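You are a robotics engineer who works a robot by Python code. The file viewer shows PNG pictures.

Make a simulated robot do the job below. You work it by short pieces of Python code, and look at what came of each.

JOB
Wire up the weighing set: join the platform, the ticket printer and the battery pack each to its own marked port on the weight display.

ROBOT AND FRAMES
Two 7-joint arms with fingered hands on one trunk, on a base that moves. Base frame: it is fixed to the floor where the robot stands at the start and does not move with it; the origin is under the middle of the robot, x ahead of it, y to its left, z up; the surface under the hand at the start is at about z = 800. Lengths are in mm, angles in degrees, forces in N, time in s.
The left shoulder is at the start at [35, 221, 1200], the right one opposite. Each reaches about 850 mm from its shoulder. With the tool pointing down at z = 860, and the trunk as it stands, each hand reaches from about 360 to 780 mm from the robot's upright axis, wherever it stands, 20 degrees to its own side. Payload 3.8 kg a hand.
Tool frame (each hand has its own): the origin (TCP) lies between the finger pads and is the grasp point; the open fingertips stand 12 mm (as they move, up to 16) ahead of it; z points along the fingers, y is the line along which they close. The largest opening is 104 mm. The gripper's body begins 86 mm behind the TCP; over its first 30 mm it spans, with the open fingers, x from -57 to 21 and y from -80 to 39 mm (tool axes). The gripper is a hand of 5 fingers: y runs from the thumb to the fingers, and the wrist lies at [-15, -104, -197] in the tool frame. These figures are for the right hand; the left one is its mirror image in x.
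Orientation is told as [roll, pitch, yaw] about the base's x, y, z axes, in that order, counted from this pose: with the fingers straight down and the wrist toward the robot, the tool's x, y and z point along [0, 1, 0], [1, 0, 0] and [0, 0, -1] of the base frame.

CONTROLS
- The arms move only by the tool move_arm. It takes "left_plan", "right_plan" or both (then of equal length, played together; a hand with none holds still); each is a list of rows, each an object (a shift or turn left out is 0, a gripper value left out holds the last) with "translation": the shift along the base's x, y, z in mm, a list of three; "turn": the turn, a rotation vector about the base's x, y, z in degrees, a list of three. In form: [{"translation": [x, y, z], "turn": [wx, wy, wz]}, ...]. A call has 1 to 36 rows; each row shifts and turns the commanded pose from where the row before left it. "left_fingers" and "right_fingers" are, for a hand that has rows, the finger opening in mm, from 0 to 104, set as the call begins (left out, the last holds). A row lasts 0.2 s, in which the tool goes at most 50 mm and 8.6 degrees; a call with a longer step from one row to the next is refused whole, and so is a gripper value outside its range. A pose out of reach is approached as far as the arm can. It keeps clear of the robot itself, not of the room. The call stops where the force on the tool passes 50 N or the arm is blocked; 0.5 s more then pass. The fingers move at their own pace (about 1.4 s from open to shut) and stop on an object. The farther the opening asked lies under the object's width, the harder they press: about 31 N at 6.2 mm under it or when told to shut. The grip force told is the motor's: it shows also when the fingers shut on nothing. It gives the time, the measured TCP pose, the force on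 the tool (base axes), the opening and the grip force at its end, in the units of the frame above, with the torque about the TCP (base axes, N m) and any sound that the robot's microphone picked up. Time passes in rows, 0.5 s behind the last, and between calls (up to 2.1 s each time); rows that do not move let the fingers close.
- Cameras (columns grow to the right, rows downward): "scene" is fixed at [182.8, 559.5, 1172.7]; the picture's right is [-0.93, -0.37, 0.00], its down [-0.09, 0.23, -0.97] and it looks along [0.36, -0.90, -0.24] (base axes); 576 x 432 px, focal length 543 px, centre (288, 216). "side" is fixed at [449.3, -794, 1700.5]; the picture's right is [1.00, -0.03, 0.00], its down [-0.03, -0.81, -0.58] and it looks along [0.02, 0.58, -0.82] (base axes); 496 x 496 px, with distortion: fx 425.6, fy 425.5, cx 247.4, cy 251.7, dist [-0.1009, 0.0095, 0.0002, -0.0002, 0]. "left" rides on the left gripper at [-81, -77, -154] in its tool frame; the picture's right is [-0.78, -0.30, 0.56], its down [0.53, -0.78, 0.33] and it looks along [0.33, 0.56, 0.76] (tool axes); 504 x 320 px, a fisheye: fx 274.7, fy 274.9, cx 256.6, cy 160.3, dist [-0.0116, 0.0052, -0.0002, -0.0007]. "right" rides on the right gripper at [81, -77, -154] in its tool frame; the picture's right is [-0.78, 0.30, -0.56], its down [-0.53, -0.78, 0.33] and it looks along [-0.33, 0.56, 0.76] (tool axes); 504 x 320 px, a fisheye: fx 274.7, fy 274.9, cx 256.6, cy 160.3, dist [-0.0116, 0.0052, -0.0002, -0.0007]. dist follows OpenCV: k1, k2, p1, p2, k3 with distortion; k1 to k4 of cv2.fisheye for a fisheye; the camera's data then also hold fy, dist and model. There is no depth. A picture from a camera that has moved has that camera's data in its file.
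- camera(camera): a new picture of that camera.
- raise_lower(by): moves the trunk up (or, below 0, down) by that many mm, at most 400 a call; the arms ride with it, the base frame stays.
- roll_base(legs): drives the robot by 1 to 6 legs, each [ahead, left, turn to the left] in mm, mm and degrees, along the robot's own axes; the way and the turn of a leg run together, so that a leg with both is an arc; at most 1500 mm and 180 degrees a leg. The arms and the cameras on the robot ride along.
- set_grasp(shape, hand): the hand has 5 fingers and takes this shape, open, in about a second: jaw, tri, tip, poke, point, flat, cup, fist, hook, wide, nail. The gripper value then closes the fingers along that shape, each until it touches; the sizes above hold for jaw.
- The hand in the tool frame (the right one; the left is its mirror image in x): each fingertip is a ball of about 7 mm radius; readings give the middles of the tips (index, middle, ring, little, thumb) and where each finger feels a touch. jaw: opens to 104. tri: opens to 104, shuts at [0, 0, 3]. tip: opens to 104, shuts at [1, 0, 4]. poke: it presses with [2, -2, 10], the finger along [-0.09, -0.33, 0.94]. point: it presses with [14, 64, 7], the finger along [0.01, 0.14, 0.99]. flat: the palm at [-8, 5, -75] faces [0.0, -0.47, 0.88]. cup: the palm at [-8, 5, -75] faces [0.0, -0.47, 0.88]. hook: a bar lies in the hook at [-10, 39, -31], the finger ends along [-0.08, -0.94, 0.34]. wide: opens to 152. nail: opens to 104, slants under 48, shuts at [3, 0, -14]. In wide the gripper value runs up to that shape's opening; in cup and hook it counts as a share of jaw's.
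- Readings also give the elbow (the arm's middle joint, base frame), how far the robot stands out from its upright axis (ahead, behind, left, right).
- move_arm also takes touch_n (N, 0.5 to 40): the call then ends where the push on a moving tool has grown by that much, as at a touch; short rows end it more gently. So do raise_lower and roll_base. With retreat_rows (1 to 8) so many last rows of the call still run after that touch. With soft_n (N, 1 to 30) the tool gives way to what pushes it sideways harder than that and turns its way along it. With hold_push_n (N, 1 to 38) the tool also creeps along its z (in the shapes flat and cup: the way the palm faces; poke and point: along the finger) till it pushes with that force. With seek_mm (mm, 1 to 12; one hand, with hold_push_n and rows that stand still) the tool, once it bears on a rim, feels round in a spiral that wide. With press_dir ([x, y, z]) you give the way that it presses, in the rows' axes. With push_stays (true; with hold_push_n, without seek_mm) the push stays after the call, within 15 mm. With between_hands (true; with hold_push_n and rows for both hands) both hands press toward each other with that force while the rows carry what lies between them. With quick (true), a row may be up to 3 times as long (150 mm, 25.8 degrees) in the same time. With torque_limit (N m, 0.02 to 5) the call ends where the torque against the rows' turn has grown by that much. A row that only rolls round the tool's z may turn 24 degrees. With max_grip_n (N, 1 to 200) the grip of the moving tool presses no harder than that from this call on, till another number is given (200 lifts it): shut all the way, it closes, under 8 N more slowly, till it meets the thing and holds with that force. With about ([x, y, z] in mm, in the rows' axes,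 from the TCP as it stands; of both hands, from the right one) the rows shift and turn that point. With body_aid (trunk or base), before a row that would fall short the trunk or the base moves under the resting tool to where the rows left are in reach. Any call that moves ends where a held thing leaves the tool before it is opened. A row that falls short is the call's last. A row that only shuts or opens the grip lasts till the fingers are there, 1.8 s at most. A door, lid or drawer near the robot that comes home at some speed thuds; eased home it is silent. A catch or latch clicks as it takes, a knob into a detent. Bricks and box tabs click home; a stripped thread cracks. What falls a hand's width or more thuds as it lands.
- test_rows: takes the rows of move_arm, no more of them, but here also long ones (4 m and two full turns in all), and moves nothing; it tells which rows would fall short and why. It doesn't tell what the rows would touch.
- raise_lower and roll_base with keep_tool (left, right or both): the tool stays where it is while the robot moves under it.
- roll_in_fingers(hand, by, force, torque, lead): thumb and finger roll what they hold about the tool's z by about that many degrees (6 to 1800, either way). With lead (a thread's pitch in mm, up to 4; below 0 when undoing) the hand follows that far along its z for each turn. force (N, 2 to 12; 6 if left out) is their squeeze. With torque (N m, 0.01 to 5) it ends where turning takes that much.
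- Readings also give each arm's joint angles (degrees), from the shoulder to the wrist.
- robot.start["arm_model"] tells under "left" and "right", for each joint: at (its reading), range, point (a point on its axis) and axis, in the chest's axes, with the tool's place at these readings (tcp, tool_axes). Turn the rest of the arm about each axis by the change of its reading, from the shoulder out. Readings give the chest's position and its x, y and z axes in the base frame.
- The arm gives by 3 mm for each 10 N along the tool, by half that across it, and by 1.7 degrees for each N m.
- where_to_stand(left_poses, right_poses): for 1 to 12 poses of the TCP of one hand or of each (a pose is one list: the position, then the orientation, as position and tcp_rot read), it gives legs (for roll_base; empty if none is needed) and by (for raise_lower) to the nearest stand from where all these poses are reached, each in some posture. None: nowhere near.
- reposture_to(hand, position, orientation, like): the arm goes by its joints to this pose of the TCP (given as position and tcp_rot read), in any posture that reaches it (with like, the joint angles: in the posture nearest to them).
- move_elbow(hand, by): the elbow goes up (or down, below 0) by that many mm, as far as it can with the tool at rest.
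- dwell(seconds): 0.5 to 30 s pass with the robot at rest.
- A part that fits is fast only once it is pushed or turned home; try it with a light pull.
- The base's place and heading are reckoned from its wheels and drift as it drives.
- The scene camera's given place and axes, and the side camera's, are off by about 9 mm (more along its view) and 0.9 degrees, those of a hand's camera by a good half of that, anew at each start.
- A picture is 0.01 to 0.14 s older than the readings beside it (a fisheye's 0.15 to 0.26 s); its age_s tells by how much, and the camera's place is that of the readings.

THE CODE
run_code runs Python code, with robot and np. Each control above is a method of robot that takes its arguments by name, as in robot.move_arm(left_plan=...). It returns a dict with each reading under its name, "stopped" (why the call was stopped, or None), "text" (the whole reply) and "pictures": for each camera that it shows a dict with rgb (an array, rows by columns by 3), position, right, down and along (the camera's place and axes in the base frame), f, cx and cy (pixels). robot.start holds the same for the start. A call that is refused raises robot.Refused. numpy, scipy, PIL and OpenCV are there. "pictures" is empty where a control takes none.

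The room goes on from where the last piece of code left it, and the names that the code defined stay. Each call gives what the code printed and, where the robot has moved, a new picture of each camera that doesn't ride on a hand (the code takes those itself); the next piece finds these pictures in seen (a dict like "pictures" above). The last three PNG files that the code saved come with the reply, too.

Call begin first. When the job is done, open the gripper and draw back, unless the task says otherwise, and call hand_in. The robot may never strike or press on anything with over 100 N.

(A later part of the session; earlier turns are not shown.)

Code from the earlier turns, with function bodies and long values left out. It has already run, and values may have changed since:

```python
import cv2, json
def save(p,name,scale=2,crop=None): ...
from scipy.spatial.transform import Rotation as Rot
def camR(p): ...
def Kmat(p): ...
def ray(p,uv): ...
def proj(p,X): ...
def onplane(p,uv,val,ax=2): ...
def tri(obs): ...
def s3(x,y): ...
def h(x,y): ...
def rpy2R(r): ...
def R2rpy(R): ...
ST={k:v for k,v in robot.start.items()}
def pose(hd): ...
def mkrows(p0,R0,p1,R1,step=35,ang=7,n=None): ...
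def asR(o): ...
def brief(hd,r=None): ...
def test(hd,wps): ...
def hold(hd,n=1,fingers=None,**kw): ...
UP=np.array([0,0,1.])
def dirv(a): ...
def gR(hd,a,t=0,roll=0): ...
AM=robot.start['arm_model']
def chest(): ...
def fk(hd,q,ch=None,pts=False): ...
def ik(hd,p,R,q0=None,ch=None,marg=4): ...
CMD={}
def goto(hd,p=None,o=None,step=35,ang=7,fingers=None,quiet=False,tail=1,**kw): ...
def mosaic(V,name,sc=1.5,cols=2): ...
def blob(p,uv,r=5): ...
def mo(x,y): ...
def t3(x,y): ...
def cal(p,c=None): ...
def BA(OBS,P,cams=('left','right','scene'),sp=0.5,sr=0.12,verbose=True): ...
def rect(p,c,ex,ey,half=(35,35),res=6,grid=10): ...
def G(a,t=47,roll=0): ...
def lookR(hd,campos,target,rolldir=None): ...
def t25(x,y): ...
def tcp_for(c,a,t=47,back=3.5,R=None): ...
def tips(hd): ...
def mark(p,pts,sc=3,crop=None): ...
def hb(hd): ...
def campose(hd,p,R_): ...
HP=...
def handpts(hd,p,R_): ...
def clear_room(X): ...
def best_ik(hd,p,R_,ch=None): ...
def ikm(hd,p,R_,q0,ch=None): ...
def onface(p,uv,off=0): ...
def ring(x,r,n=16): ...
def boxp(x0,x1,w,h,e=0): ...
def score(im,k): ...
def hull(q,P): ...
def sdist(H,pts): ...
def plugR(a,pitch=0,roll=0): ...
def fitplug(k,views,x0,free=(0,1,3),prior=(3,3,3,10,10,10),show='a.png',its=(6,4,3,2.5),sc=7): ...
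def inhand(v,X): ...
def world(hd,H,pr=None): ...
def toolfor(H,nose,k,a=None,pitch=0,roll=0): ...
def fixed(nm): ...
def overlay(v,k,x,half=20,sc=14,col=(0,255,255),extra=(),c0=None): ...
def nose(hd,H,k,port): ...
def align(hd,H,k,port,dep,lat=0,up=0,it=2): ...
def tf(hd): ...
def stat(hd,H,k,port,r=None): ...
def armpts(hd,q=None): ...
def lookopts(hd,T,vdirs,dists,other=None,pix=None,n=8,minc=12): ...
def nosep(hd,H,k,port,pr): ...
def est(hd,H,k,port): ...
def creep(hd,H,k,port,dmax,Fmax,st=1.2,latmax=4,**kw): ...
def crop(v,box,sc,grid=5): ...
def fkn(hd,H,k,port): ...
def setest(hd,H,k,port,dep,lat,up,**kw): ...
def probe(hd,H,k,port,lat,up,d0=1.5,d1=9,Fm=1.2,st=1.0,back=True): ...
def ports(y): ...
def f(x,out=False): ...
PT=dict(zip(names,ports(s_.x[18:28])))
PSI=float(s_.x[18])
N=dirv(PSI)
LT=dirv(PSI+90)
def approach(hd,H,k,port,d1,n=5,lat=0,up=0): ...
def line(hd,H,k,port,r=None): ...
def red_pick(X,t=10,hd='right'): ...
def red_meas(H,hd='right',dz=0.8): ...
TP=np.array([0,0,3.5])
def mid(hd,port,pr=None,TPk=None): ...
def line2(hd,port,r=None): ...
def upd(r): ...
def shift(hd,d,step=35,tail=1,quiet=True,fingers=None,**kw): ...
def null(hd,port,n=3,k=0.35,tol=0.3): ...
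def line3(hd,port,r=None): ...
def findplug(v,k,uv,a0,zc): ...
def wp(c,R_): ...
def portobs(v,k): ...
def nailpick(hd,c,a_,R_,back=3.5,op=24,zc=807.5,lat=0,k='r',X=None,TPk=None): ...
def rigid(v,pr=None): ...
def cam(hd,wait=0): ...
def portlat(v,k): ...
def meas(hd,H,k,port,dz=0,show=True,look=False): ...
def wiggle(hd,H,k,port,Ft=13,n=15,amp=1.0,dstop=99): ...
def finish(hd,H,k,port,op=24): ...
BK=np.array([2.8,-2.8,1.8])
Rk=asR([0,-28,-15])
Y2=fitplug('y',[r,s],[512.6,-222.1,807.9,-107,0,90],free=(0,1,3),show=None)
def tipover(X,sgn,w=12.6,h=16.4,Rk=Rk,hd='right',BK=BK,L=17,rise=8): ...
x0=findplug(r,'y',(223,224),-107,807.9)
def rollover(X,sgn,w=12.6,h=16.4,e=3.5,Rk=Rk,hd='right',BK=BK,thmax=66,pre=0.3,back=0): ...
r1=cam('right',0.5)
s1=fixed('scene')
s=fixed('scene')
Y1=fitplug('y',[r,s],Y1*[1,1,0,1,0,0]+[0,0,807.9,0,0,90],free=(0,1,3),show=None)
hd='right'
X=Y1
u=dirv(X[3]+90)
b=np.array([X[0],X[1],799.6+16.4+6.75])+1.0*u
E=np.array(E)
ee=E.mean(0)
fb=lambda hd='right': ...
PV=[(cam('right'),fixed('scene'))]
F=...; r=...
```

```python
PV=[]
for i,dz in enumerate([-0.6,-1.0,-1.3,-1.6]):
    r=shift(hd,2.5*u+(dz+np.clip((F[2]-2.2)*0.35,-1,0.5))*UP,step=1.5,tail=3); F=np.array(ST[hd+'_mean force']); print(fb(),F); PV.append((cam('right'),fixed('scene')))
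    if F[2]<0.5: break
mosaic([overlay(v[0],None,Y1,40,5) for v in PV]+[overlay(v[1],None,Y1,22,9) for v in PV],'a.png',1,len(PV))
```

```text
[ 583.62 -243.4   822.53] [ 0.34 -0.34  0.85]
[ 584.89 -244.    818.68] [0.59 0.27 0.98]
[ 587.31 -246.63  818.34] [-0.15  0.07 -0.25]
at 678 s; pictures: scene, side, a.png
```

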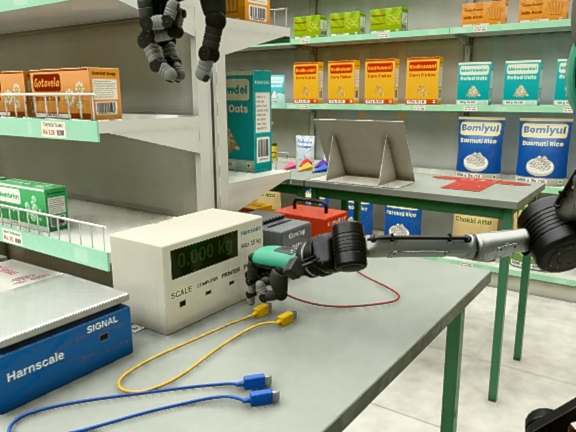

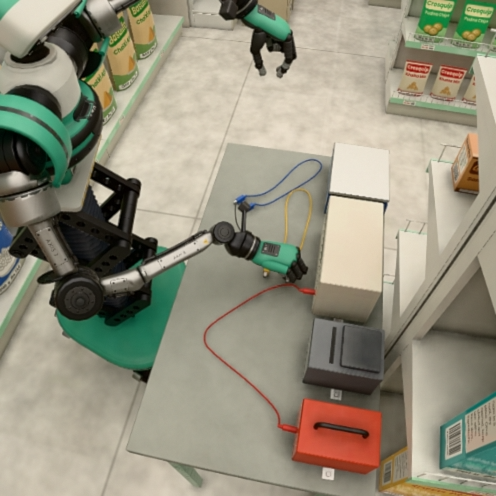

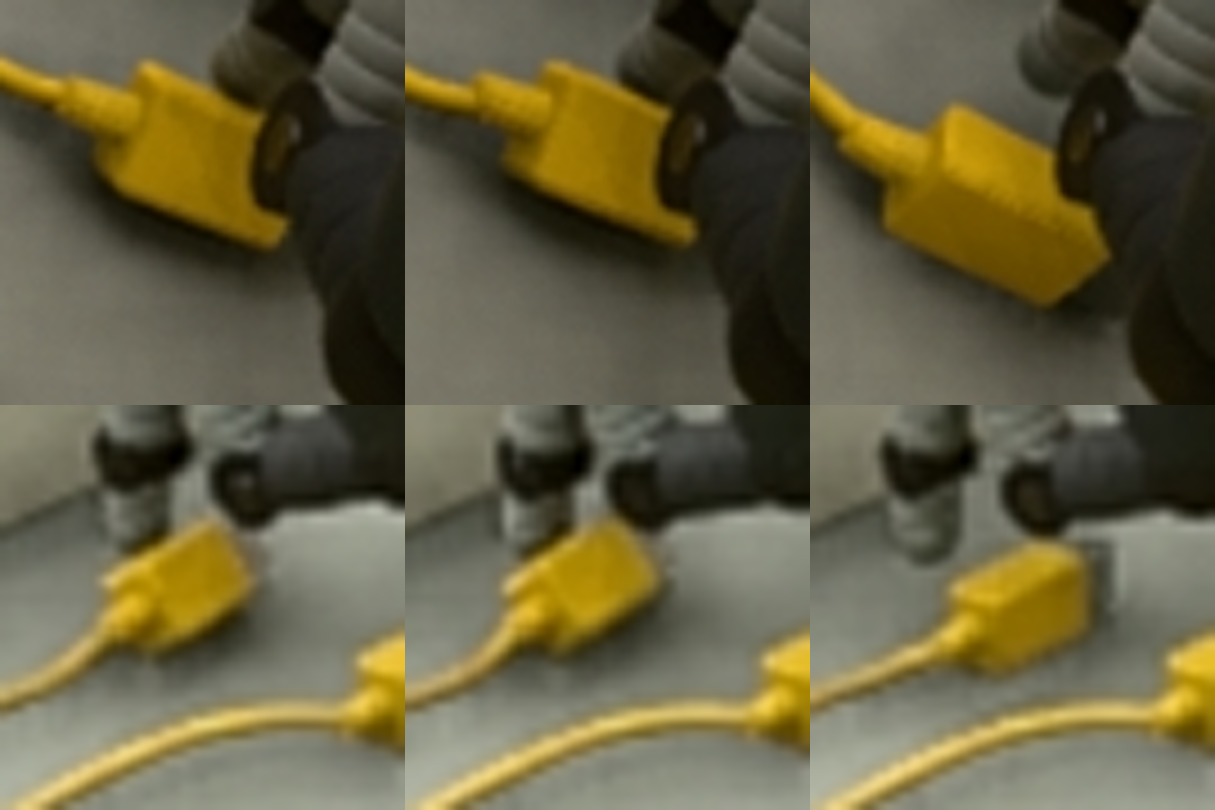

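```python
shift('right',40*UP-15*N,step=10,tail=1)
print(HP)
for hd in('left','right'):
    am=robot.start['arm_model'][hd]; print(am)
print({k:v for k,v in ST.items() if 'chest' in k or 'base' in k or 'stand' in k})
```

```text
[[   0.    0.   12.]
 [  24.   30.  -20.]
 [ -58.   30.  -30.]
 [  10.  -55.  -10.]
 [  24.  -68.  -50.]
 [   0.   45.  -50.]
 [  24.   30.  -90.]
 [ -58.   30.  -90.]
 [ -58.  -80. -120.]
 [  24.  -80. -120.]
 [  81.  -77. -154.]
 [ 100.  -77. -154.]
 [  81. -100. -154.]
 [  81.  -77. -180.]
 [ -15. -104. -197.]
 [ -15. -150. -197.]
 [ -60. -104. -197.]
 [  30. -104. -197.]
 [ -15. -104. -245.]]
{'at': [100.93, 21.9, -65.29, 93.9, 61.53, -102.44, 62.53], 'range': [[-66.0, 170.0], [-23.0, 147.0], [-147.0, 147.0], [2.0, 144.0], [-164.0, 164.0], [-115.0, 115.0], [-172.0, 172.0]], 'point': [[39.7, 152.2, 0.2], [39.7, 221.2, 0.2], [119.5, 253.9, 15.6], [313.2, 305.2, 65.7], [360.6, 223.6, 120.3], [403.2, 30.4, 223.3], [440.0, 30.4, 182.5]], 'axis': [[0.0, -1.0, 0.0001], [-0.1898, 0.0001, 0.9818], [-0.911, -0.373, -0.1761], [0.3255, -0.388, -0.8622], [-0.1907, 0.8662, -0.4618], [-0.6589, -0.4617, -0.5939], [-0.6695, 0.0, 0.7428]], 'slides': [False, False, False, False, False, False, False], 'tcp': [524.5, 15.4, 36.0], 'tool_axes': [[-0.0004, 1.0, -0.0003], [0.9961, 0.0004, 0.0877], [0.0877, -0.0003, -0.9961]]}
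{'at': [42.45, 74.07, 12.33, 107.89, 78.2, -106.65, 14.48], 'range': [[-66.0, 170.0], [-23.0, 147.0], [-147.0, 147.0], [2.0, 144.0], [-164.0, 164.0], [-115.0, 115.0], [-172.0, 172.0]], 'point': [[39.7, -152.0, 0.3], [39.7, -221.0, 0.3], [55.9, -305.2, -17.5], [111.0, -503.5, -34.9], [173.7, -506.0, 54.3], [284.6, -452.5, 240.3], [321.4, -452.5, 199.5]], 'axis': [[0.0, -1.0, 0.0001], [-0.7378, -0.0001, -0.675], [0.1853, -0.9616, -0.2024], [-0.7917, -0.2681, 0.549], [0.4971, 0.2397, 0.8339], [0.1858, -0.9682, 0.1676], [0.6696, 0.0, -0.7427]], 'slides': [False, False, False, False, False, False, False], 'tcp': [405.9, -437.5, 53.0], 'tool_axes': [[-0.0002, 1.0, -0.0002], [0.9961, 0.0002, 0.0878], [0.0878, -0.0002, -0.9961]]}
{'stands out': [595.0, 331.0, 400.0, 459.0], 'chest position': [-3.9, 0.3, 1203.6], 'chest axes': [[0.9961, 0.0, -0.0877], [0.0, 1.0, 0.0], [0.0877, 0.0, 0.9961]]}
at 680 s; pictures: scene, side
```

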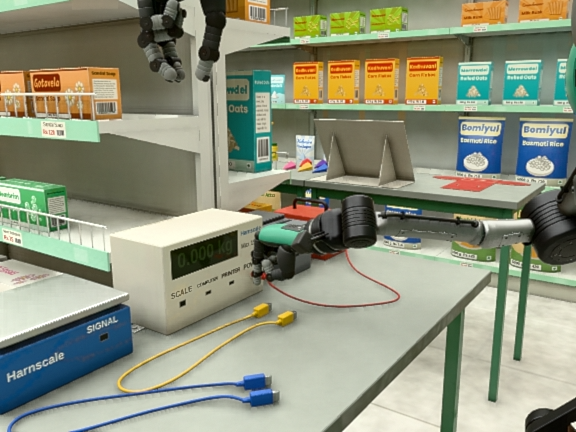

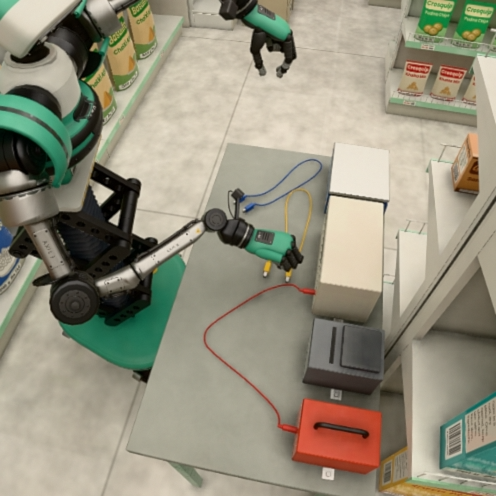

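```python
def gA(hd,a,t,rr=90):
    return gR(hd,a,t,rr if hd=='right' else -rr)
print(gA('left',0,30).T, gA('right',0,30).T)
rng=np.random.default_rng(0)
def iks(hd,p,R_,ch=None,n=14,marg=6):
    rg=np.array(AM[hd]['range']); out=[]
    for i in range(n):
        q0=np.array([rng.uniform(0,80),rng.uniform(5,70),rng.uniform(-50,50),rng.uniform(50,110),rng.uniform(-150,150),rng.uniform(-100,100),rng.uniform(-160,160)])
        q,e=ik(hd,p,R_,q0,ch,marg)
        if e<0.5:
            m=min((q-rg[:,0]).min(),(rg[:,1]-q).min()); out.append((round(m),np.round(q),np.round(fk(hd,q,ch,True)[2][3])))
    out.sort(key=lambda o:-o[0]); return out
for hd in('left','right'):
  for port in('signal','scale','printer','data'):
    for t in(15,45,65):
        R_=gA(hd,PSI,t); p=PT[port]-28*N-R_@TP
        o=iks(hd,p,R_); print(hd,port,t,len(o),o[:2])
```

```text
[[-0.87 -0.5  -0.  ]
 [ 0.    0.   -1.  ]
 [ 0.5  -0.87 -0.  ]] [[ 0.87 -0.5   0.  ]
 [ 0.   -0.   -1.  ]
 [ 0.5   0.87 -0.  ]]
left signal 15 0 []
left signal 45 13 [(49, array([ 62.,  26., -78.,  60., -72.,  29., -53.]), array([ 270.,  325., 1057.])), (43, array([ 50.,  21., -53.,  60.,  86., -40., 129.]), array([ 248.,  306., 1016.]))]
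left signal 65 13 [(28, array([  48.,   25.,  -61.,   74., -136.,   30.,    7.]), array([ 236.,  319., 1009.])), (27, array([  45.,   23.,  -56.,   74., -137.,   32.,    2.]), array([228., 312., 998.]))]
left scale 15 0 []
left scale 45 14 [(34, array([ 71.,  11., -97.,  59., -88.,  16., -20.]), array([ 301.,  249., 1078.])), (34, array([ 69.,  11., -94.,  59., -91.,  17., -20.]), array([ 298.,  250., 1072.]))]
left scale 65 12 [(32, array([  70.,    9.,  -99.,   67.,   23.,  -28., -119.]), array([ 300.,  237., 1073.])), (32, array([  60.,    9.,  -83.,   67.,   23.,  -31., -136.]), array([ 278.,  238., 1035.]))]
left printer 15 0 []
left printer 45 13 [(14, array([  64.,   -9.,  -87.,   42., -109.,   20.,   -9.]), array([ 281.,  148., 1056.])), (13, array([  59.,  -10.,  -74.,   42., -118.,   25.,  -15.]), array([ 268.,  144., 1039.]))]
left printer 65 7 [(10, array([  61.,  -13.,  -87.,   46.,   18.,  -31., -129.]), array([ 268.,  127., 1047.])), (9, array([  57.,  -14.,  -79.,   46.,   15.,  -32., -135.]), array([ 258.,  125., 1035.]))]
left data 15 0 []
left data 45 0 []
left data 65 0 []
right signal 15 14 [(45, array([ 68.,  22., -88.,  53., -55.,  30., -65.]), array([ 288., -301., 1074.])), (44, array([ 65.,  21., -82.,  53., -62.,  32., -63.]), array([ 283., -300., 1064.]))]
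right signal 45 12 [(38, array([  63.,   23.,  -86.,   73.,   27.,  -27., -134.]), array([ 274., -310., 1054.])), (14, array([ 27.,  -9., -13.,  73.,  16., -46., 155.]), array([ 168., -167.,  944.]))]
right signal 65 5 [(38, array([  63.,   15.,  -87.,   72.,    9.,  -47., -105.]), array([ 281., -270., 1048.])), (33, array([  44.,   10.,  -58.,   72.,   -2.,  -48., -129.]), array([ 230., -244.,  982.]))]
right scale 15 13 [(61, array([ 48.,  38., -54.,  65., -74.,  46., -69.]), array([ 215., -382., 1033.])), (61, array([ 48.,  38., -53.,  65., -75.,  47., -69.]), array([ 215., -381., 1032.]))]
right scale 45 14 [(30, array([  34.,   39.,  -48.,   88., -134.,   31.,    2.]), array([ 171., -389., 1001.])), (30, array([  35.,   40.,  -49.,   88., -134.,   31.,    3.]), array([ 172., -390., 1003.]))]
right scale 65 6 [(52, array([  48.,   40.,  -71.,   92.,    8.,  -42., -118.]), array([ 207., -388., 1031.])), (52, array([  58.,   42.,  -85.,   92.,    8.,  -41., -107.]), array([ 227., -394., 1061.]))]
right printer 15 12 [(60, array([ 43.,  48., -47.,  62., -64.,  55., -82.]), array([ 183., -422., 1046.])), (51, array([ 35.,  40., -26.,  62.,  98., -64., 101.]), array([ 175., -397., 1012.]))]
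right printer 45 13 [(54, array([  39.,   60.,  -59.,   90., -103.,   18.,  -16.]), array([ 143., -460., 1069.])), (54, array([  24.,   52.,  -37.,   90., -108.,   28.,  -22.]), array([ 121., -441., 1026.]))]
right printer 65 14 [(45, array([  54.,   60.,  -82.,   99.,    9.,  -29., -109.]), array([ 169., -458., 1091.])), (45, array([  48.,   59.,  -74.,   99.,   12.,  -30., -115.]), array([ 160., -457., 1078.]))]
right data 15 0 []
right data 45 14 [(69, array([  9.,  58., -11.,  71., -68.,  44., -71.]), array([  77., -466., 1044.])), (69, array([ 44.,  75., -71.,  71., -21.,  31., -93.]), array([ 109., -495., 1126.]))]
right data 65 14 [(56, array([ 56.,  80., -88.,  88.,   1.,   1., -98.]), array([  99., -503., 1150.])), (56, array([  4.,  70., -23.,  88., -93.,  15., -21.]), array([  61., -491., 1088.]))]
at 680 s; pictures: none, as the robot has not moved
```

```python
upd(robot.set_grasp(shape='tip',hand='left')); CMD['left']=None
S0=cal(s); C=np.array(S0['position']); P=np.array([450,100,1050.]); v=P-C; v/=np.linalg.norm(v); print(v)
zt=-UP-(-UP@v)*v; zt/=np.linalg.norm(zt); Ra=np.array([-v,np.cross(zt,-v),zt]).T; print(R2rpy(Ra))
test('left',[(P,Ra)])
goto('left',P,Ra,fingers=12,tail=5); va=fixed('scene'); pa=pose('left'); print(ST['left_fingertips'])
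def hview(v,pr,ax,sc=4,name='a.png',box=((-130,80),(-210,30))):
    p,R_=pr; q=cal(v); A=np.arange(box[0][0],box[0][1],1/sc); B=np.arange(box[1][0],box[1][1],1/sc)
    a,b=np.meshgrid(A,B); X=np.zeros(a.shape+(3,)); X[...,ax]=a; X[...,2]=b
    uv=np.array(proj(q,(p+X.reshape(-1,3)@R_.T))).reshape(a.shape+(2,)).astype(np.float32)
    im=cv2.remap(v['rgb'],uv[...,0],uv[...,1],cv2.INTER_CUBIC); im=(255*(im/255.)**0.6).astype(np.uint8); ov=im.copy()
    for g in range(-300,300,10):
        c=(255,0,0) if g==0 else (0,255,255) if g%50 else (255,255,0)
        cv2.line(ov,(int((g-A[0])*sc),0),(int((g-A[0])*sc),im.shape[0]),c,1); cv2.line(ov,(0,int((g-B[0])*sc)),(im.shape[1],int((g-B[0])*sc)),c,1)
    return cv2.addWeighted(ov,.45,im,.55,0)
save(hview(va,pa,1),'a.png',1)
```

```text
[ 0.49 -0.84 -0.23]
[13.29  0.   29.99]
every row is in reach
left fingertips at the last pose, as now bent (base frame): [[500.0, 129.0, 1049.0], [448.0, 97.0, 1099.0], [438.0, 107.0, 1110.0], [432.0, 115.0, 1119.0], [399.0, 71.0, 1050.0]]
left t 683.7 stop None p [451.3, 100.0, 1050.5] rot [12.9, 0.0, 29.8] F [-0.5, 0.1, 0.5] T [-0.01, -0.01, 0.03] w 10.9 g 0.1 q [118.1, 28.7, -104.6, 112.2, 76.0, -102.9, 104.0] el [285.3, 335.8, 1298.6]
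[[-1.2, 11.9, 4.1], [8.9, -4.3, -47.2], [24.6, -7.7, -56.3], [36.0, -8.2, -61.8], [0.2, -12.6, 2.9]]
at 684 s; pictures: scene, side, a.png
```

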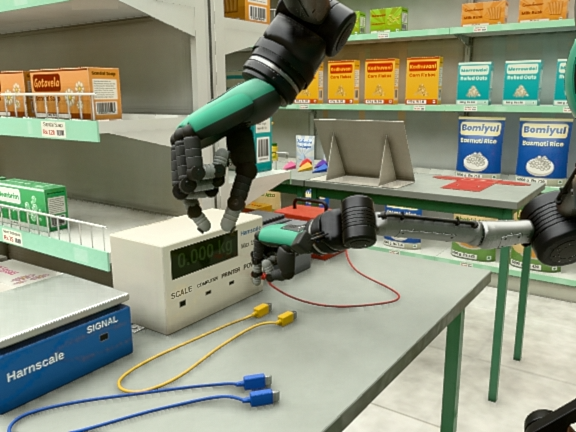

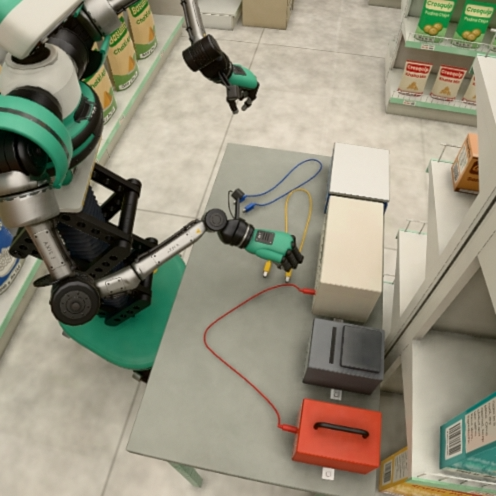

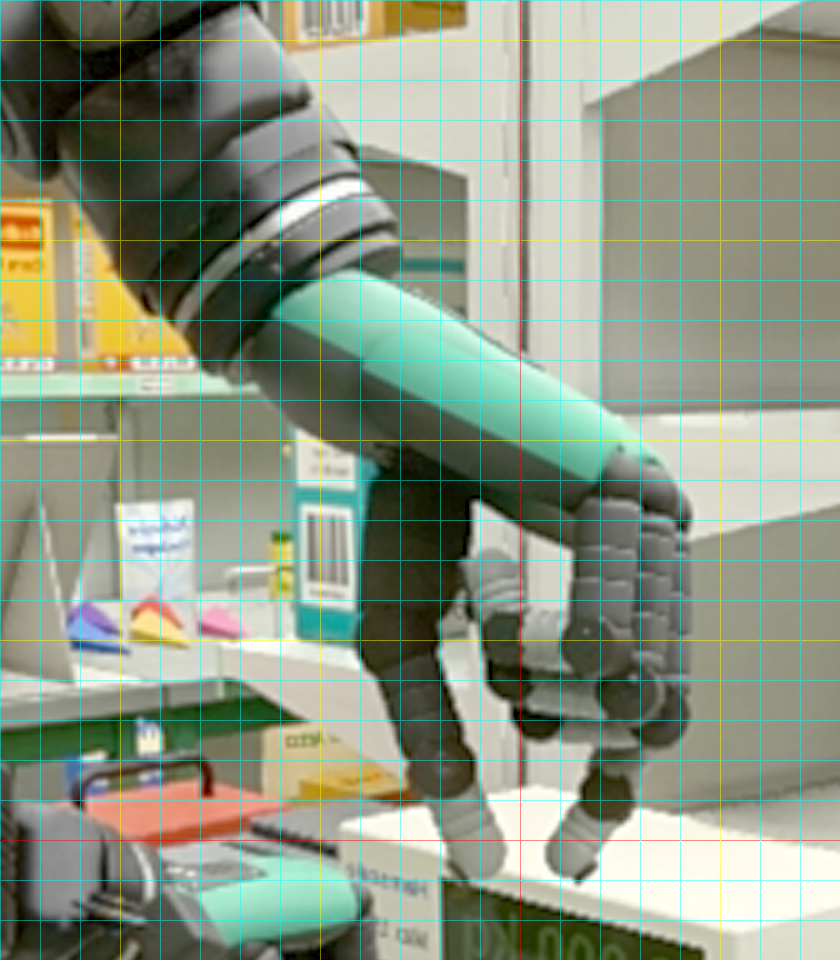

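```python
Rb=Rot.from_rotvec(zt*90,degrees=True).as_matrix()@Ra; print(R2rpy(Rb), Rb[:,1]@v)
rr=robot.test_rows(left_plan=mkrows(*pose('left'),P,Rb,n=1)); print(rr['text'])
if 'every row is in reach' in rr['text']:
    goto('left',P,Rb,tail=3); vb=fixed('scene'); pb=pose('left'); save(hview(vb,pb,0,box=((-130,80),(-210,30))),'a.png',1)
```

```text
[  0.    13.29 -60.01] 0.9999999999999998
every row is in reach
left fingertips at the last pose, as now bent (base frame): [[453.0, 91.0, 1044.0], [460.0, 99.0, 1097.0], [473.0, 108.0, 1107.0], [483.0, 113.0, 1113.0], [442.0, 112.0, 1050.0]]
left t 687.0 stop None p [450.0, 99.8, 1050.6] rot [-0.3, 13.1, -60.2] F [-0.6, -0.4, 0.1] T [-0.02, 0.0, -0.02] w 10.4 g 0.0 q [108.0, 49.4, -94.8, 108.5, 100.5, -68.3, -1.2] el [242.9, 425.1, 1252.4]
at 687 s; pictures: scene, side, a.png
```

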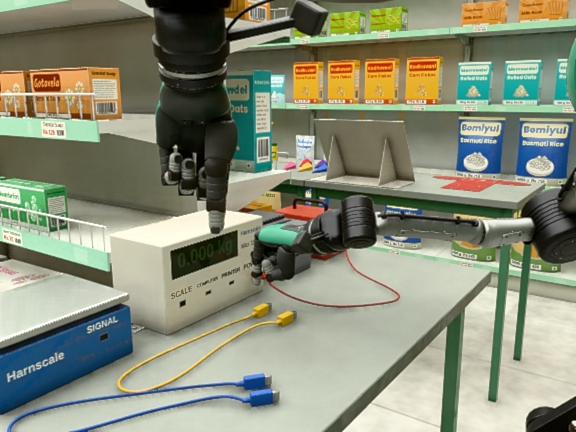

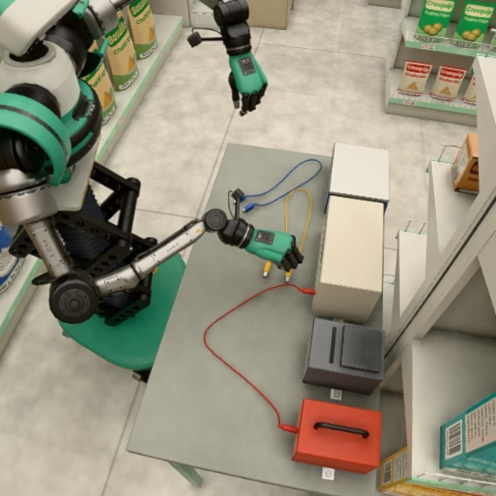

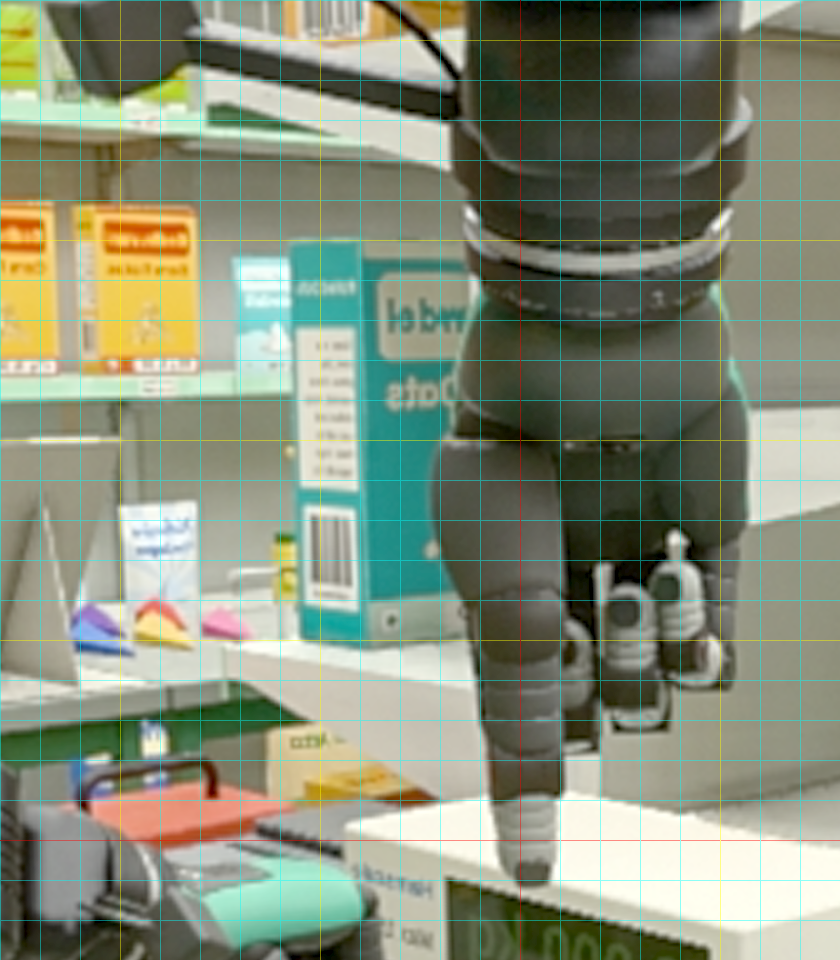

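```python
goto('left',[450,60,960],[0,5,-45],fingers=24,tail=2,quiet=True); l=cam('left',0.5); s=fixed('scene')
save(l,'l.png',2)
B1=fitplug('b',[l,s],[470.6,-19,808.3,-143,0,90],free=(0,1,3),show='b1.png'); B2=fitplug('b',[l,s],[446.5,12.7,808.3,-143,0,90],free=(0,1,3),show='b2.png')
for t in (0,15,30):
    R_=G(B2[3],t); print(t,iks('right',B2[:3]-R_@TP,R_,n=6)[:2])
for a in (-10,10,30):
  for c in ([470,-400,808],[450,-380,808]):
    R_=G(a,0); R2=gR('right',a,38); print(a,c,iks('right',c-R_@TP,R_,n=6)[:1],iks('right',c-R2@TP,R2,n=8)[:2])
```

```text
fit [ 471.68  -19.46  808.3  -142.52    0.     90.  ] bias -0.67 n [60, 51]
fit [ 446.92   11.91  808.3  -142.24    0.     90.  ] bias -0.77 n [60, 62]
0 [(13, array([  78.,    6., -104.,   86., -131.,  102.,  -42.]), array([ 314., -224., 1107.])), (6, array([  19.,  -17.,  -37.,   86.,  137.,  105., -100.]), array([ 122., -119.,  939.]))]
15 [(6, array([  75.,   -2.,  -99.,   70., -128.,  109.,  -58.]), array([ 307., -182., 1095.])), (6, array([  75.,   -2.,  -99.,   70.,   52., -109.,  122.]), array([ 307., -182., 1095.]))]
30 [(6, array([  78.,  -16., -110.,   45., -113.,  109.,  -73.]), array([ 294., -114., 1112.]))]
-10 [470, -400, 808] [(45, array([ 54.,  65., -64.,  67., -61.,  70.,  87.]), array([ 156., -474., 1112.]))] [(31, array([ -2.,  25.,  -7., 110., -25., -84., 126.]), array([  34., -343.,  933.])), (24, array([  8.,  50., -28., 110.,  -6., -91., 148.]), array([  72., -436., 1002.]))]
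-10 [450, -380, 808] [(49, array([ 51.,  69., -65.,  76., -61.,  66.,  90.]), array([ 137., -485., 1120.]))] [(30, array([ -6.,  14.,  -2., 114., -33., -82., 120.]), array([  10., -293.,  916.])), (30, array([ -6.,  15.,  -3., 114., -33., -82., 120.]), array([  11., -297.,  917.]))]
10 [470, -400, 808] [(23, array([ 49.,  52., -44.,  55., -80.,  92.,  72.]), array([ 186., -440., 1075.]))] [(29, array([ -9.,  51., -12., 115.,  -6., -69., 132.]), array([  18., -445., 1011.])), (29, array([-11.,  33.,   0., 115., -12., -66., 114.]), array([  -6., -379.,  955.]))]
10 [450, -380, 808] [(29, array([  46.,   59.,  -49.,   67.,  106.,  -86., -104.]), array([ 163., -459., 1084.]))] [(25, array([-13.,   9.,  10., 119., -20., -61.,  94.]), array([ -27., -273.,  918.])), (25, array([-13.,  10.,   9., 119., -20., -62.,  95.]), array([ -28., -276.,  918.]))]
30 [470, -400, 808] [(14, array([  59.,   47.,  -56.,   45.,   98., -101., -127.]), array([ 222., -418., 1086.]))] [(31, array([-17.,  33.,  10., 113.,   8., -48.,  88.]), array([ -29., -386.,  966.])), (31, array([-19.,  61.,  -4., 113.,   4., -45., 122.]), array([   3., -476., 1057.]))]
30 [450, -380, 808] [(9, array([  44.,   45.,  -31.,   59.,   85., -106., -120.]), array([ 191., -419., 1048.]))] [(26, array([-18.,  20.,  15., 118.,   6., -50.,  76.]), array([ -47., -328.,  939.])), (26, array([-24.,  61.,  -2., 118.,  -0., -48., 126.]), array([  -9., -476., 1061.]))]
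at 689 s; pictures: scene, side, l.png, b1.png, b2.png
```

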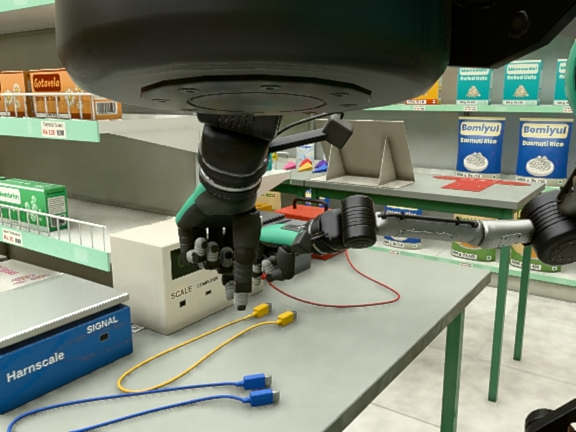

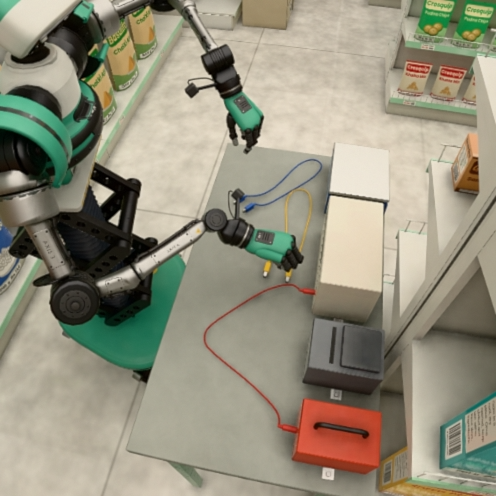

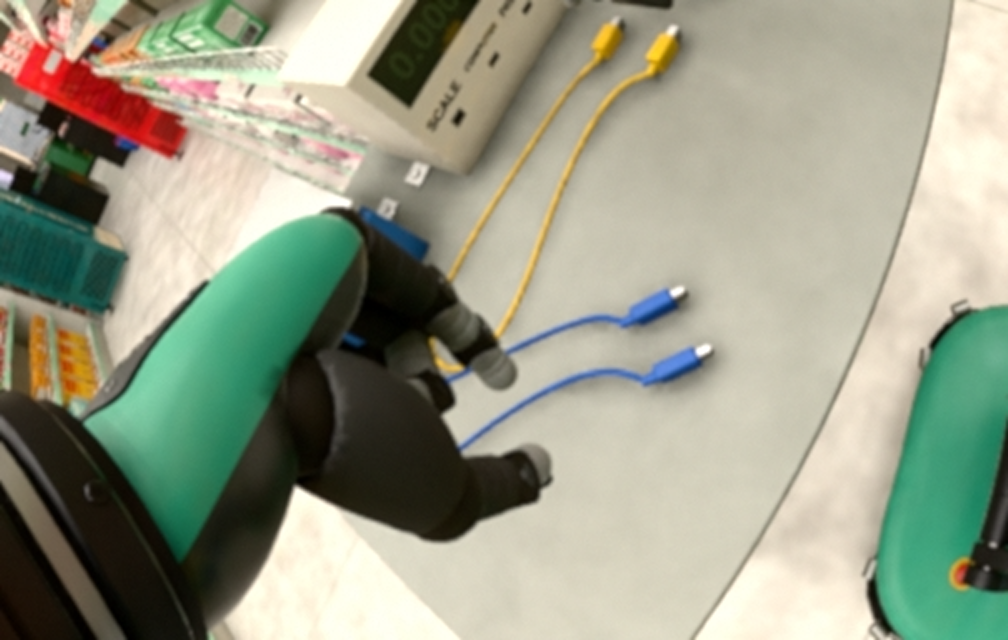

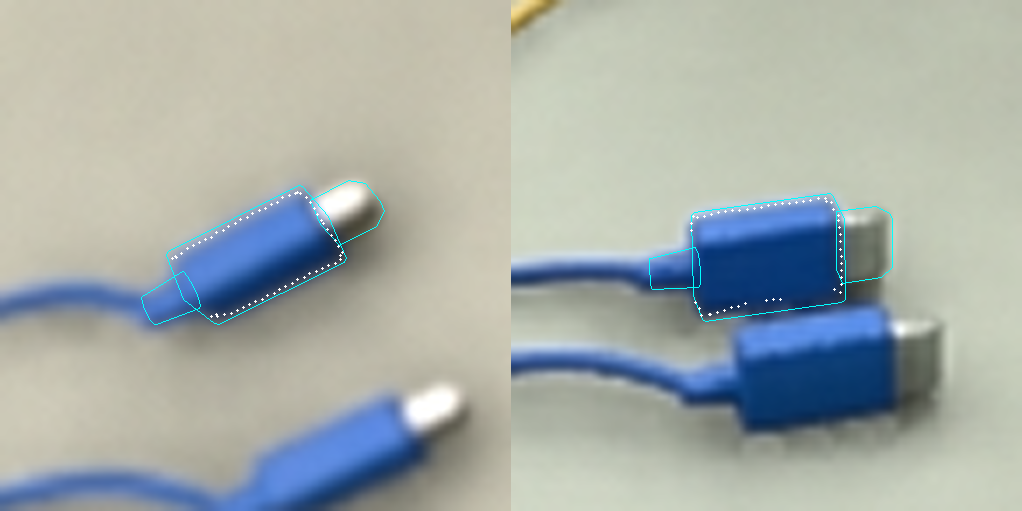

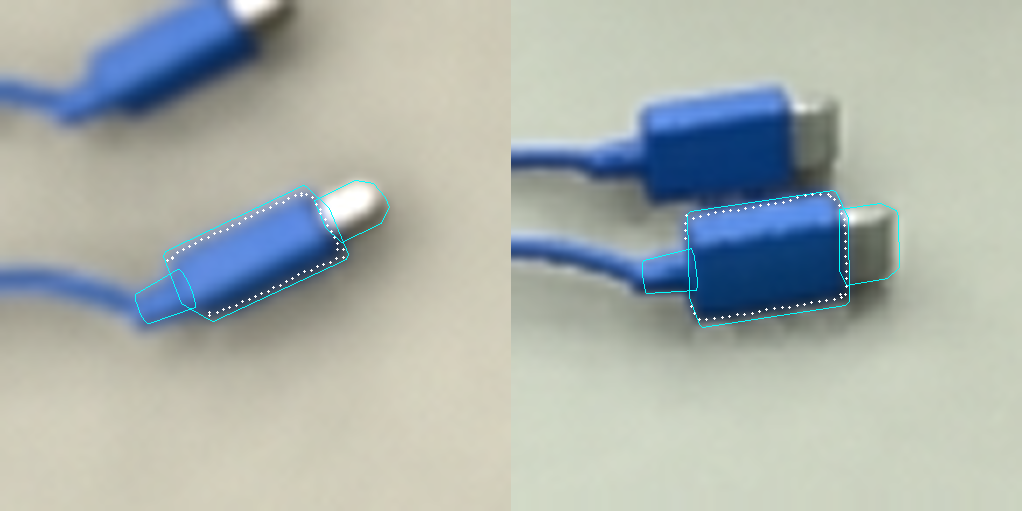

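```python
cp,cR=chest()
def chs(dx=0,dy=0,dz=0,yaw=0):
    Rz=Rot.from_euler('z',yaw,degrees=True).as_matrix(); return (Rz@cp+[dx,dy,dz],Rz@cR)
def follow(hd,wps,q0,ch=None,n=8,pr=True):
    q=np.array(q0,float); rg=np.array(AM[hd]['range']); p0,R0_=fk(hd,q,ch); worst=99
    for p,R_ in wps:
        rv=Rot.from_matrix(R_@R0_.T).as_rotvec(); em=0
        for u in np.linspace(0,1,n+1)[1:]:
            q,e=ik(hd,p0+(p-p0)*u,Rot.from_rotvec(rv*u).as_matrix()@R0_,q,ch,5); em=max(em,e)
        p0,R0_=p,R_
        if pr: print('   err',round(em,1),np.round(q),np.round(fk(hd,q,ch,True)[2][3]))
    return q
brief('left')
TPL=np.array([-0.5,-0.3,3.5])
for nm,X in(('b2',B2),('b1',B1),('y1',Y1),('y2',Y2)):
    R_=gR('left',X[3],38); print(nm,iks('left',X[:3]-R_@TPL,R_,n=8)[:3])
for d in(0,150,300,400):
  for port in('data','printer'):
    R_=gA('left',PSI,38); p=PT[port]-25*N-R_@TPL; o=-d*LT; print(d,port,iks('left',p,R_,chs(o[0],o[1],0,0),n=6)[:2])
R_=gA('left',PSI,47); print('right little-leading data',iks('right',PT['data']-30*N,R_,n=10)[:3])
```

```text
left t 689.3 stop None p [450.8, 61.2, 961.7] rot [-0.2, 4.9, -45.1] F [0.6, 0.0, -0.4] T [-0.02, 0.0, -0.04] w 21.9 g 0.1 q [101.8, 48.9, -102.9, 116.7, 75.7, -51.7, 28.4] el [249.9, 420.3, 1217.5]
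b2 [(50, array([ 40.,  28., -47.,  79.,  90., -65., -18.]), array([205., 338., 991.])), (48, array([ 38.,  26., -43.,  79.,  87., -67., -18.]), array([200., 331., 983.])), (34, array([ 29.,  12., -22.,  79.,  68., -81., -22.]), array([176., 273., 947.]))]
b1 [(30, array([ 35.,   7., -23.,  69.,  66., -80., -23.]), array([202., 245., 959.])), (20, array([ 32.,  -3., -10.,  69.,  53., -87., -28.]), array([192., 203., 952.])), (14, array([ 59.,  28., -74.,  69., -69.,  52., 158.]), array([ 259.,  332., 1045.]))]
y1 [(13, array([ 57., -10., -69.,  43.,  42., -29.,  57.]), array([ 265.,  142., 1035.])), (12, array([ 57., -11., -67.,  43.,  41., -29.,  56.]), array([ 263.,  140., 1033.])), (12, array([  56.,  -11.,  -65.,   43., -140.,   30., -126.]), array([ 261.,  139., 1030.]))]
y2 [(26, array([  62.,    3.,  -85.,   63., -131.,   28., -115.]), array([ 281.,  207., 1040.])), (25, array([  73.,    2., -103.,   63.,   51.,  -19.,   82.]), array([ 305.,  203., 1084.])), (25, array([  58.,    2.,  -79.,   63., -133.,   30., -120.]), array([ 271.,  204., 1026.]))]
0 data []
0 printer [(11, array([ 60., -12., -70.,  34., -97.,  29., -42.]), array([ 270.,  131., 1048.])), (10, array([ 59., -13., -66.,  34.,  78., -30., 137.]), array([ 267.,  129., 1044.]))]
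150 data []
150 printer [(28, array([  49.,    5.,  -45.,   52., -108.,   44.,  -52.]), array([ 220.,   78., 1002.])), (26, array([  47.,    3.,  -41.,   52., -112.,   46.,  -53.]), array([216.,  71., 998.]))]
300 data [(23, array([  52.,   -0.,  -54.,   49., -108.,   38.,  -46.]), array([ 196.,  -96., 1014.])), (21, array([  50.,   -2.,  -49.,   49., -113.,   41.,  -47.]), array([ 190., -104., 1007.]))]
300 printer [(45, array([ 60.,  23., -67.,  47., -67.,  44., -72.]), array([ 207.,   16., 1050.])), (44, array([ 57.,  21., -58.,  47., 105., -46., 109.]), array([ 202.,   10., 1039.]))]
400 data [(40, array([ 68.,  17., -89.,  53., -59.,  28., -61.]), array([ 206., -112., 1071.])), (38, array([ 59.,  15., -68.,  53., -82.,  36., -55.]), array([ 188., -120., 1037.]))]
400 printer [(21, array([ 60.,   4.,  25.,  23.,  36., -72.,  86.]), array([ 201., -138., 1053.])), (21, array([ 60.,  15., -29.,  23., -91.,  63., -89.]), array([ 198., -108., 1057.]))]
right little-leading data [(41, array([  19.,   18.,   -7.,   86.,  -28.,  -72., -114.]), array([ 129., -308.,  935.])), (38, array([  21.,   29.,  -20.,   86.,  -19.,  -77., -104.]), array([ 135., -354.,  958.])), (37, array([  24.,   33.,  -25.,   86.,  -15.,  -78., -100.]), array([ 140., -371.,  970.]))]
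at 689 s; pictures: none, as the robot has not moved
```

```python
goto('right',[480,-280,960],[0,-20,-20],quiet=True); goto('right',[400,-450,1060],[0,0,-30])
RX=lambda th:Rot.from_euler('x',-th,degrees=True).as_matrix()
TH=6; TT=38
def pickR(a,t=None,th=None): return gR('left',a,TT if t is None else t)@RX(TH if th is None else th)
Rp=pickR(B2[3]); pp=B2[:3]-Rp@TPL
q=follow('left',[(pp+[0,0,100],Rp),(pp,Rp)],ST['left_joint angles'])
rr=test('left',[(pp+[0,0,100],Rp),(pp,Rp)])
```

```text
right t 692.7 stop None p [400.5, -450.8, 1058.7] rot [0.5, -0.1, -30.0] F [0.1, -0.4, -0.2] T [-0.01, 0.01, 0.02] w 0.0 g 0.0 q [0.5, 57.3, 32.6, 126.7, 46.9, -101.7, 38.1] el [48.4, -473.2, 1052.9]
   err 0.0 [ 74.  46. -87.  95. 122. -40. -14.] [ 243.  413. 1121.]
   err 0.0 [ 62.  40. -86.  82. 125. -38. -29.] [ 240.  387. 1072.]
every row is in reach
left fingertips at the last pose, as now bent (base frame): [[459.0, -3.0, 809.0], [471.0, 42.0, 841.0], [482.0, 56.0, 838.0], [491.0, 65.0, 836.0], [434.0, 26.0, 806.0]]
at 693 s; pictures: scene, side
```

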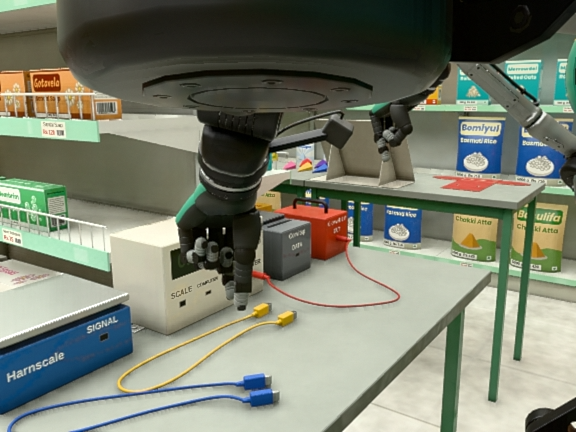

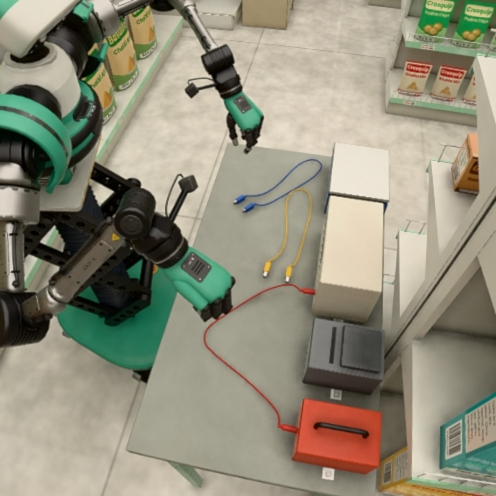

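```python
goto('left',pp+[0,0,100],Rp,step=20,ang=5)
upd(robot.move_elbow(hand='left',by=-100)); brief('left')
goto('left',pp+[0,0,30],Rp,step=15,tail=2)
l=cam('left',0.5); s=fixed('scene'); save(l,'l.png',2)
X=fitplug('b',[l],B2,free=(0,1,3),show='b2.png'); print(tips('left'))
```

```text
left t 694.9 stop None p [449.7, 14.9, 910.8] rot [-38.3, -4.8, -48.6] F [-0.1, -0.5, 0.6] T [-0.02, 0.01, 0.0] w 21.9 g 0.1 q [73.7, 46.7, -87.4, 94.5, 123.1, -40.6, -15.1] el [239.2, 415.5, 1123.8]
left t 696.4 stop None p [449.5, 15.0, 910.8] rot [-38.4, -4.8, -48.4] F [0.9, 0.0, 0.4] T [0.03, 0.03, 0.0] w 21.9 g 0.1 q [45.4, 38.3, -49.2, 94.6, 96.1, -59.6, -6.1] el [208.0, 388.7, 1026.4]
left t 697.9 stop None p [449.1, 15.3, 840.8] rot [-38.3, -4.9, -48.5] F [1.1, 0.3, 0.0] T [0.02, 0.02, 0.01] w 21.9 g 0.0 q [40.5, 34.6, -50.3, 86.4, 95.9, -56.5, -15.9] el [199.5, 368.6, 1005.8]
fit [ 445.38   13.19  808.3  -141.4     0.     90.  ] bias -0.01 n [33]
[[460.3   -0.61 839.82]
 [471.72  44.54 872.04]
 [483.07  58.81 869.17]
 [492.15  67.19 866.39]
 [435.72  28.17 837.58]]
at 698 s; pictures: scene, side, l.png, b2.png
```

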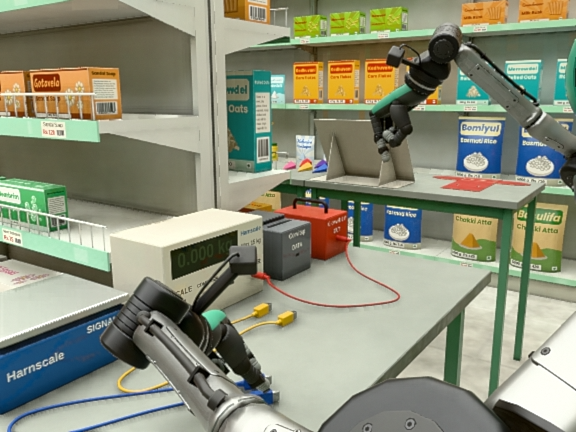

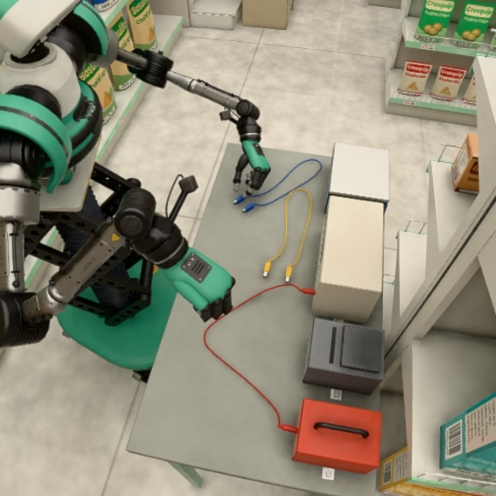

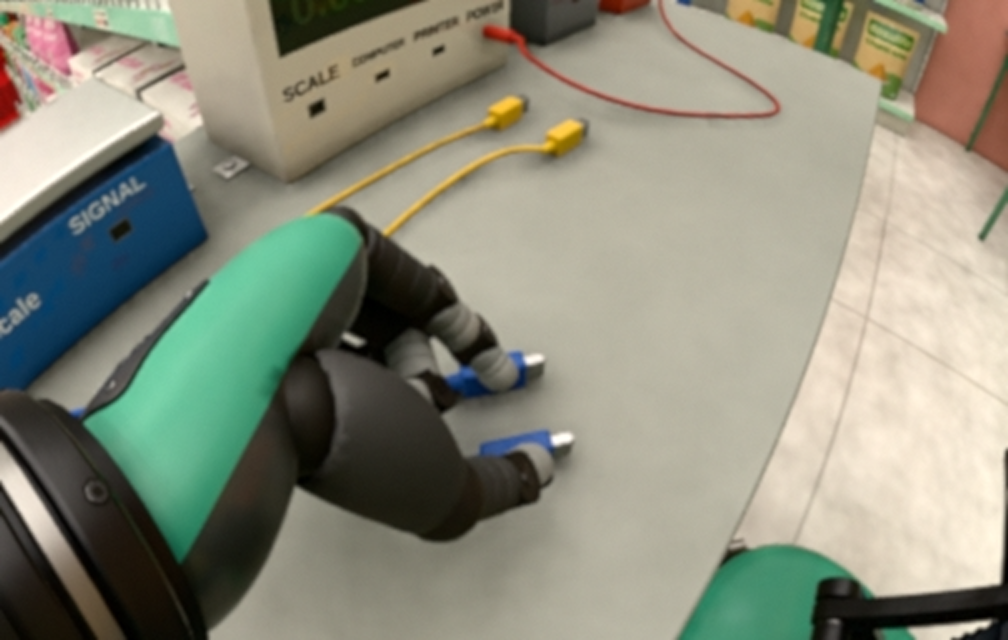

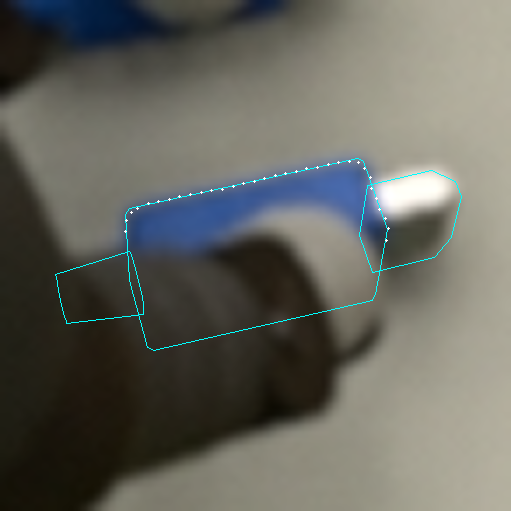

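```python
def off(hd): return (pose(hd)[0]+fk(hd,ST[hd+'_joint angles'])[0])/2-CMD[hd][0]
def descend(hd,pp,Rp):
    E=[off(hd)]
    for i in range(3):
        r=shift(hd,(pp+[0,0,8]-CMD[hd][0])/(3-i),step=8,tail=2,touch_n=3)
        if r['stopped']: print('STOP',r['stopped']); hb(hd); return False
        E.append(off(hd))
    e=np.mean(E,0); print('off',e,np.std(E,0)); shift(hd,-e-4*UP,step=3,tail=2)
    for i in range(10):
        r=shift(hd,-1.0*UP,tail=3); F=np.array(ST[hd+'_mean force']); p,R_=fk(hd,ST[hd+'_joint angles']); T=p+np.array(ST[hd+'_fingertips'])@R_.T
        print((CMD[hd][0]+e-pp)[2].round(1),F,T[[0,4],2],ST.get(hd+'_touch'))
        if F[2]>1.0: break
    return True
descend('left',pp,Rp)
l=cam('left'); save(l,'l.png',4,(180,120,340,260))
```

```text
off [0.6  0.64 0.91] [0.4  0.53 0.42]
3.0 [-0.2  -0.1  -0.03] [813.6  811.45] None
2.0 [0.47 0.65 2.39] [813.04 812.03] [None, None, None, None, [5.0, -21.1, 11.3]]
at 704 s; pictures: scene, side, l.png
```

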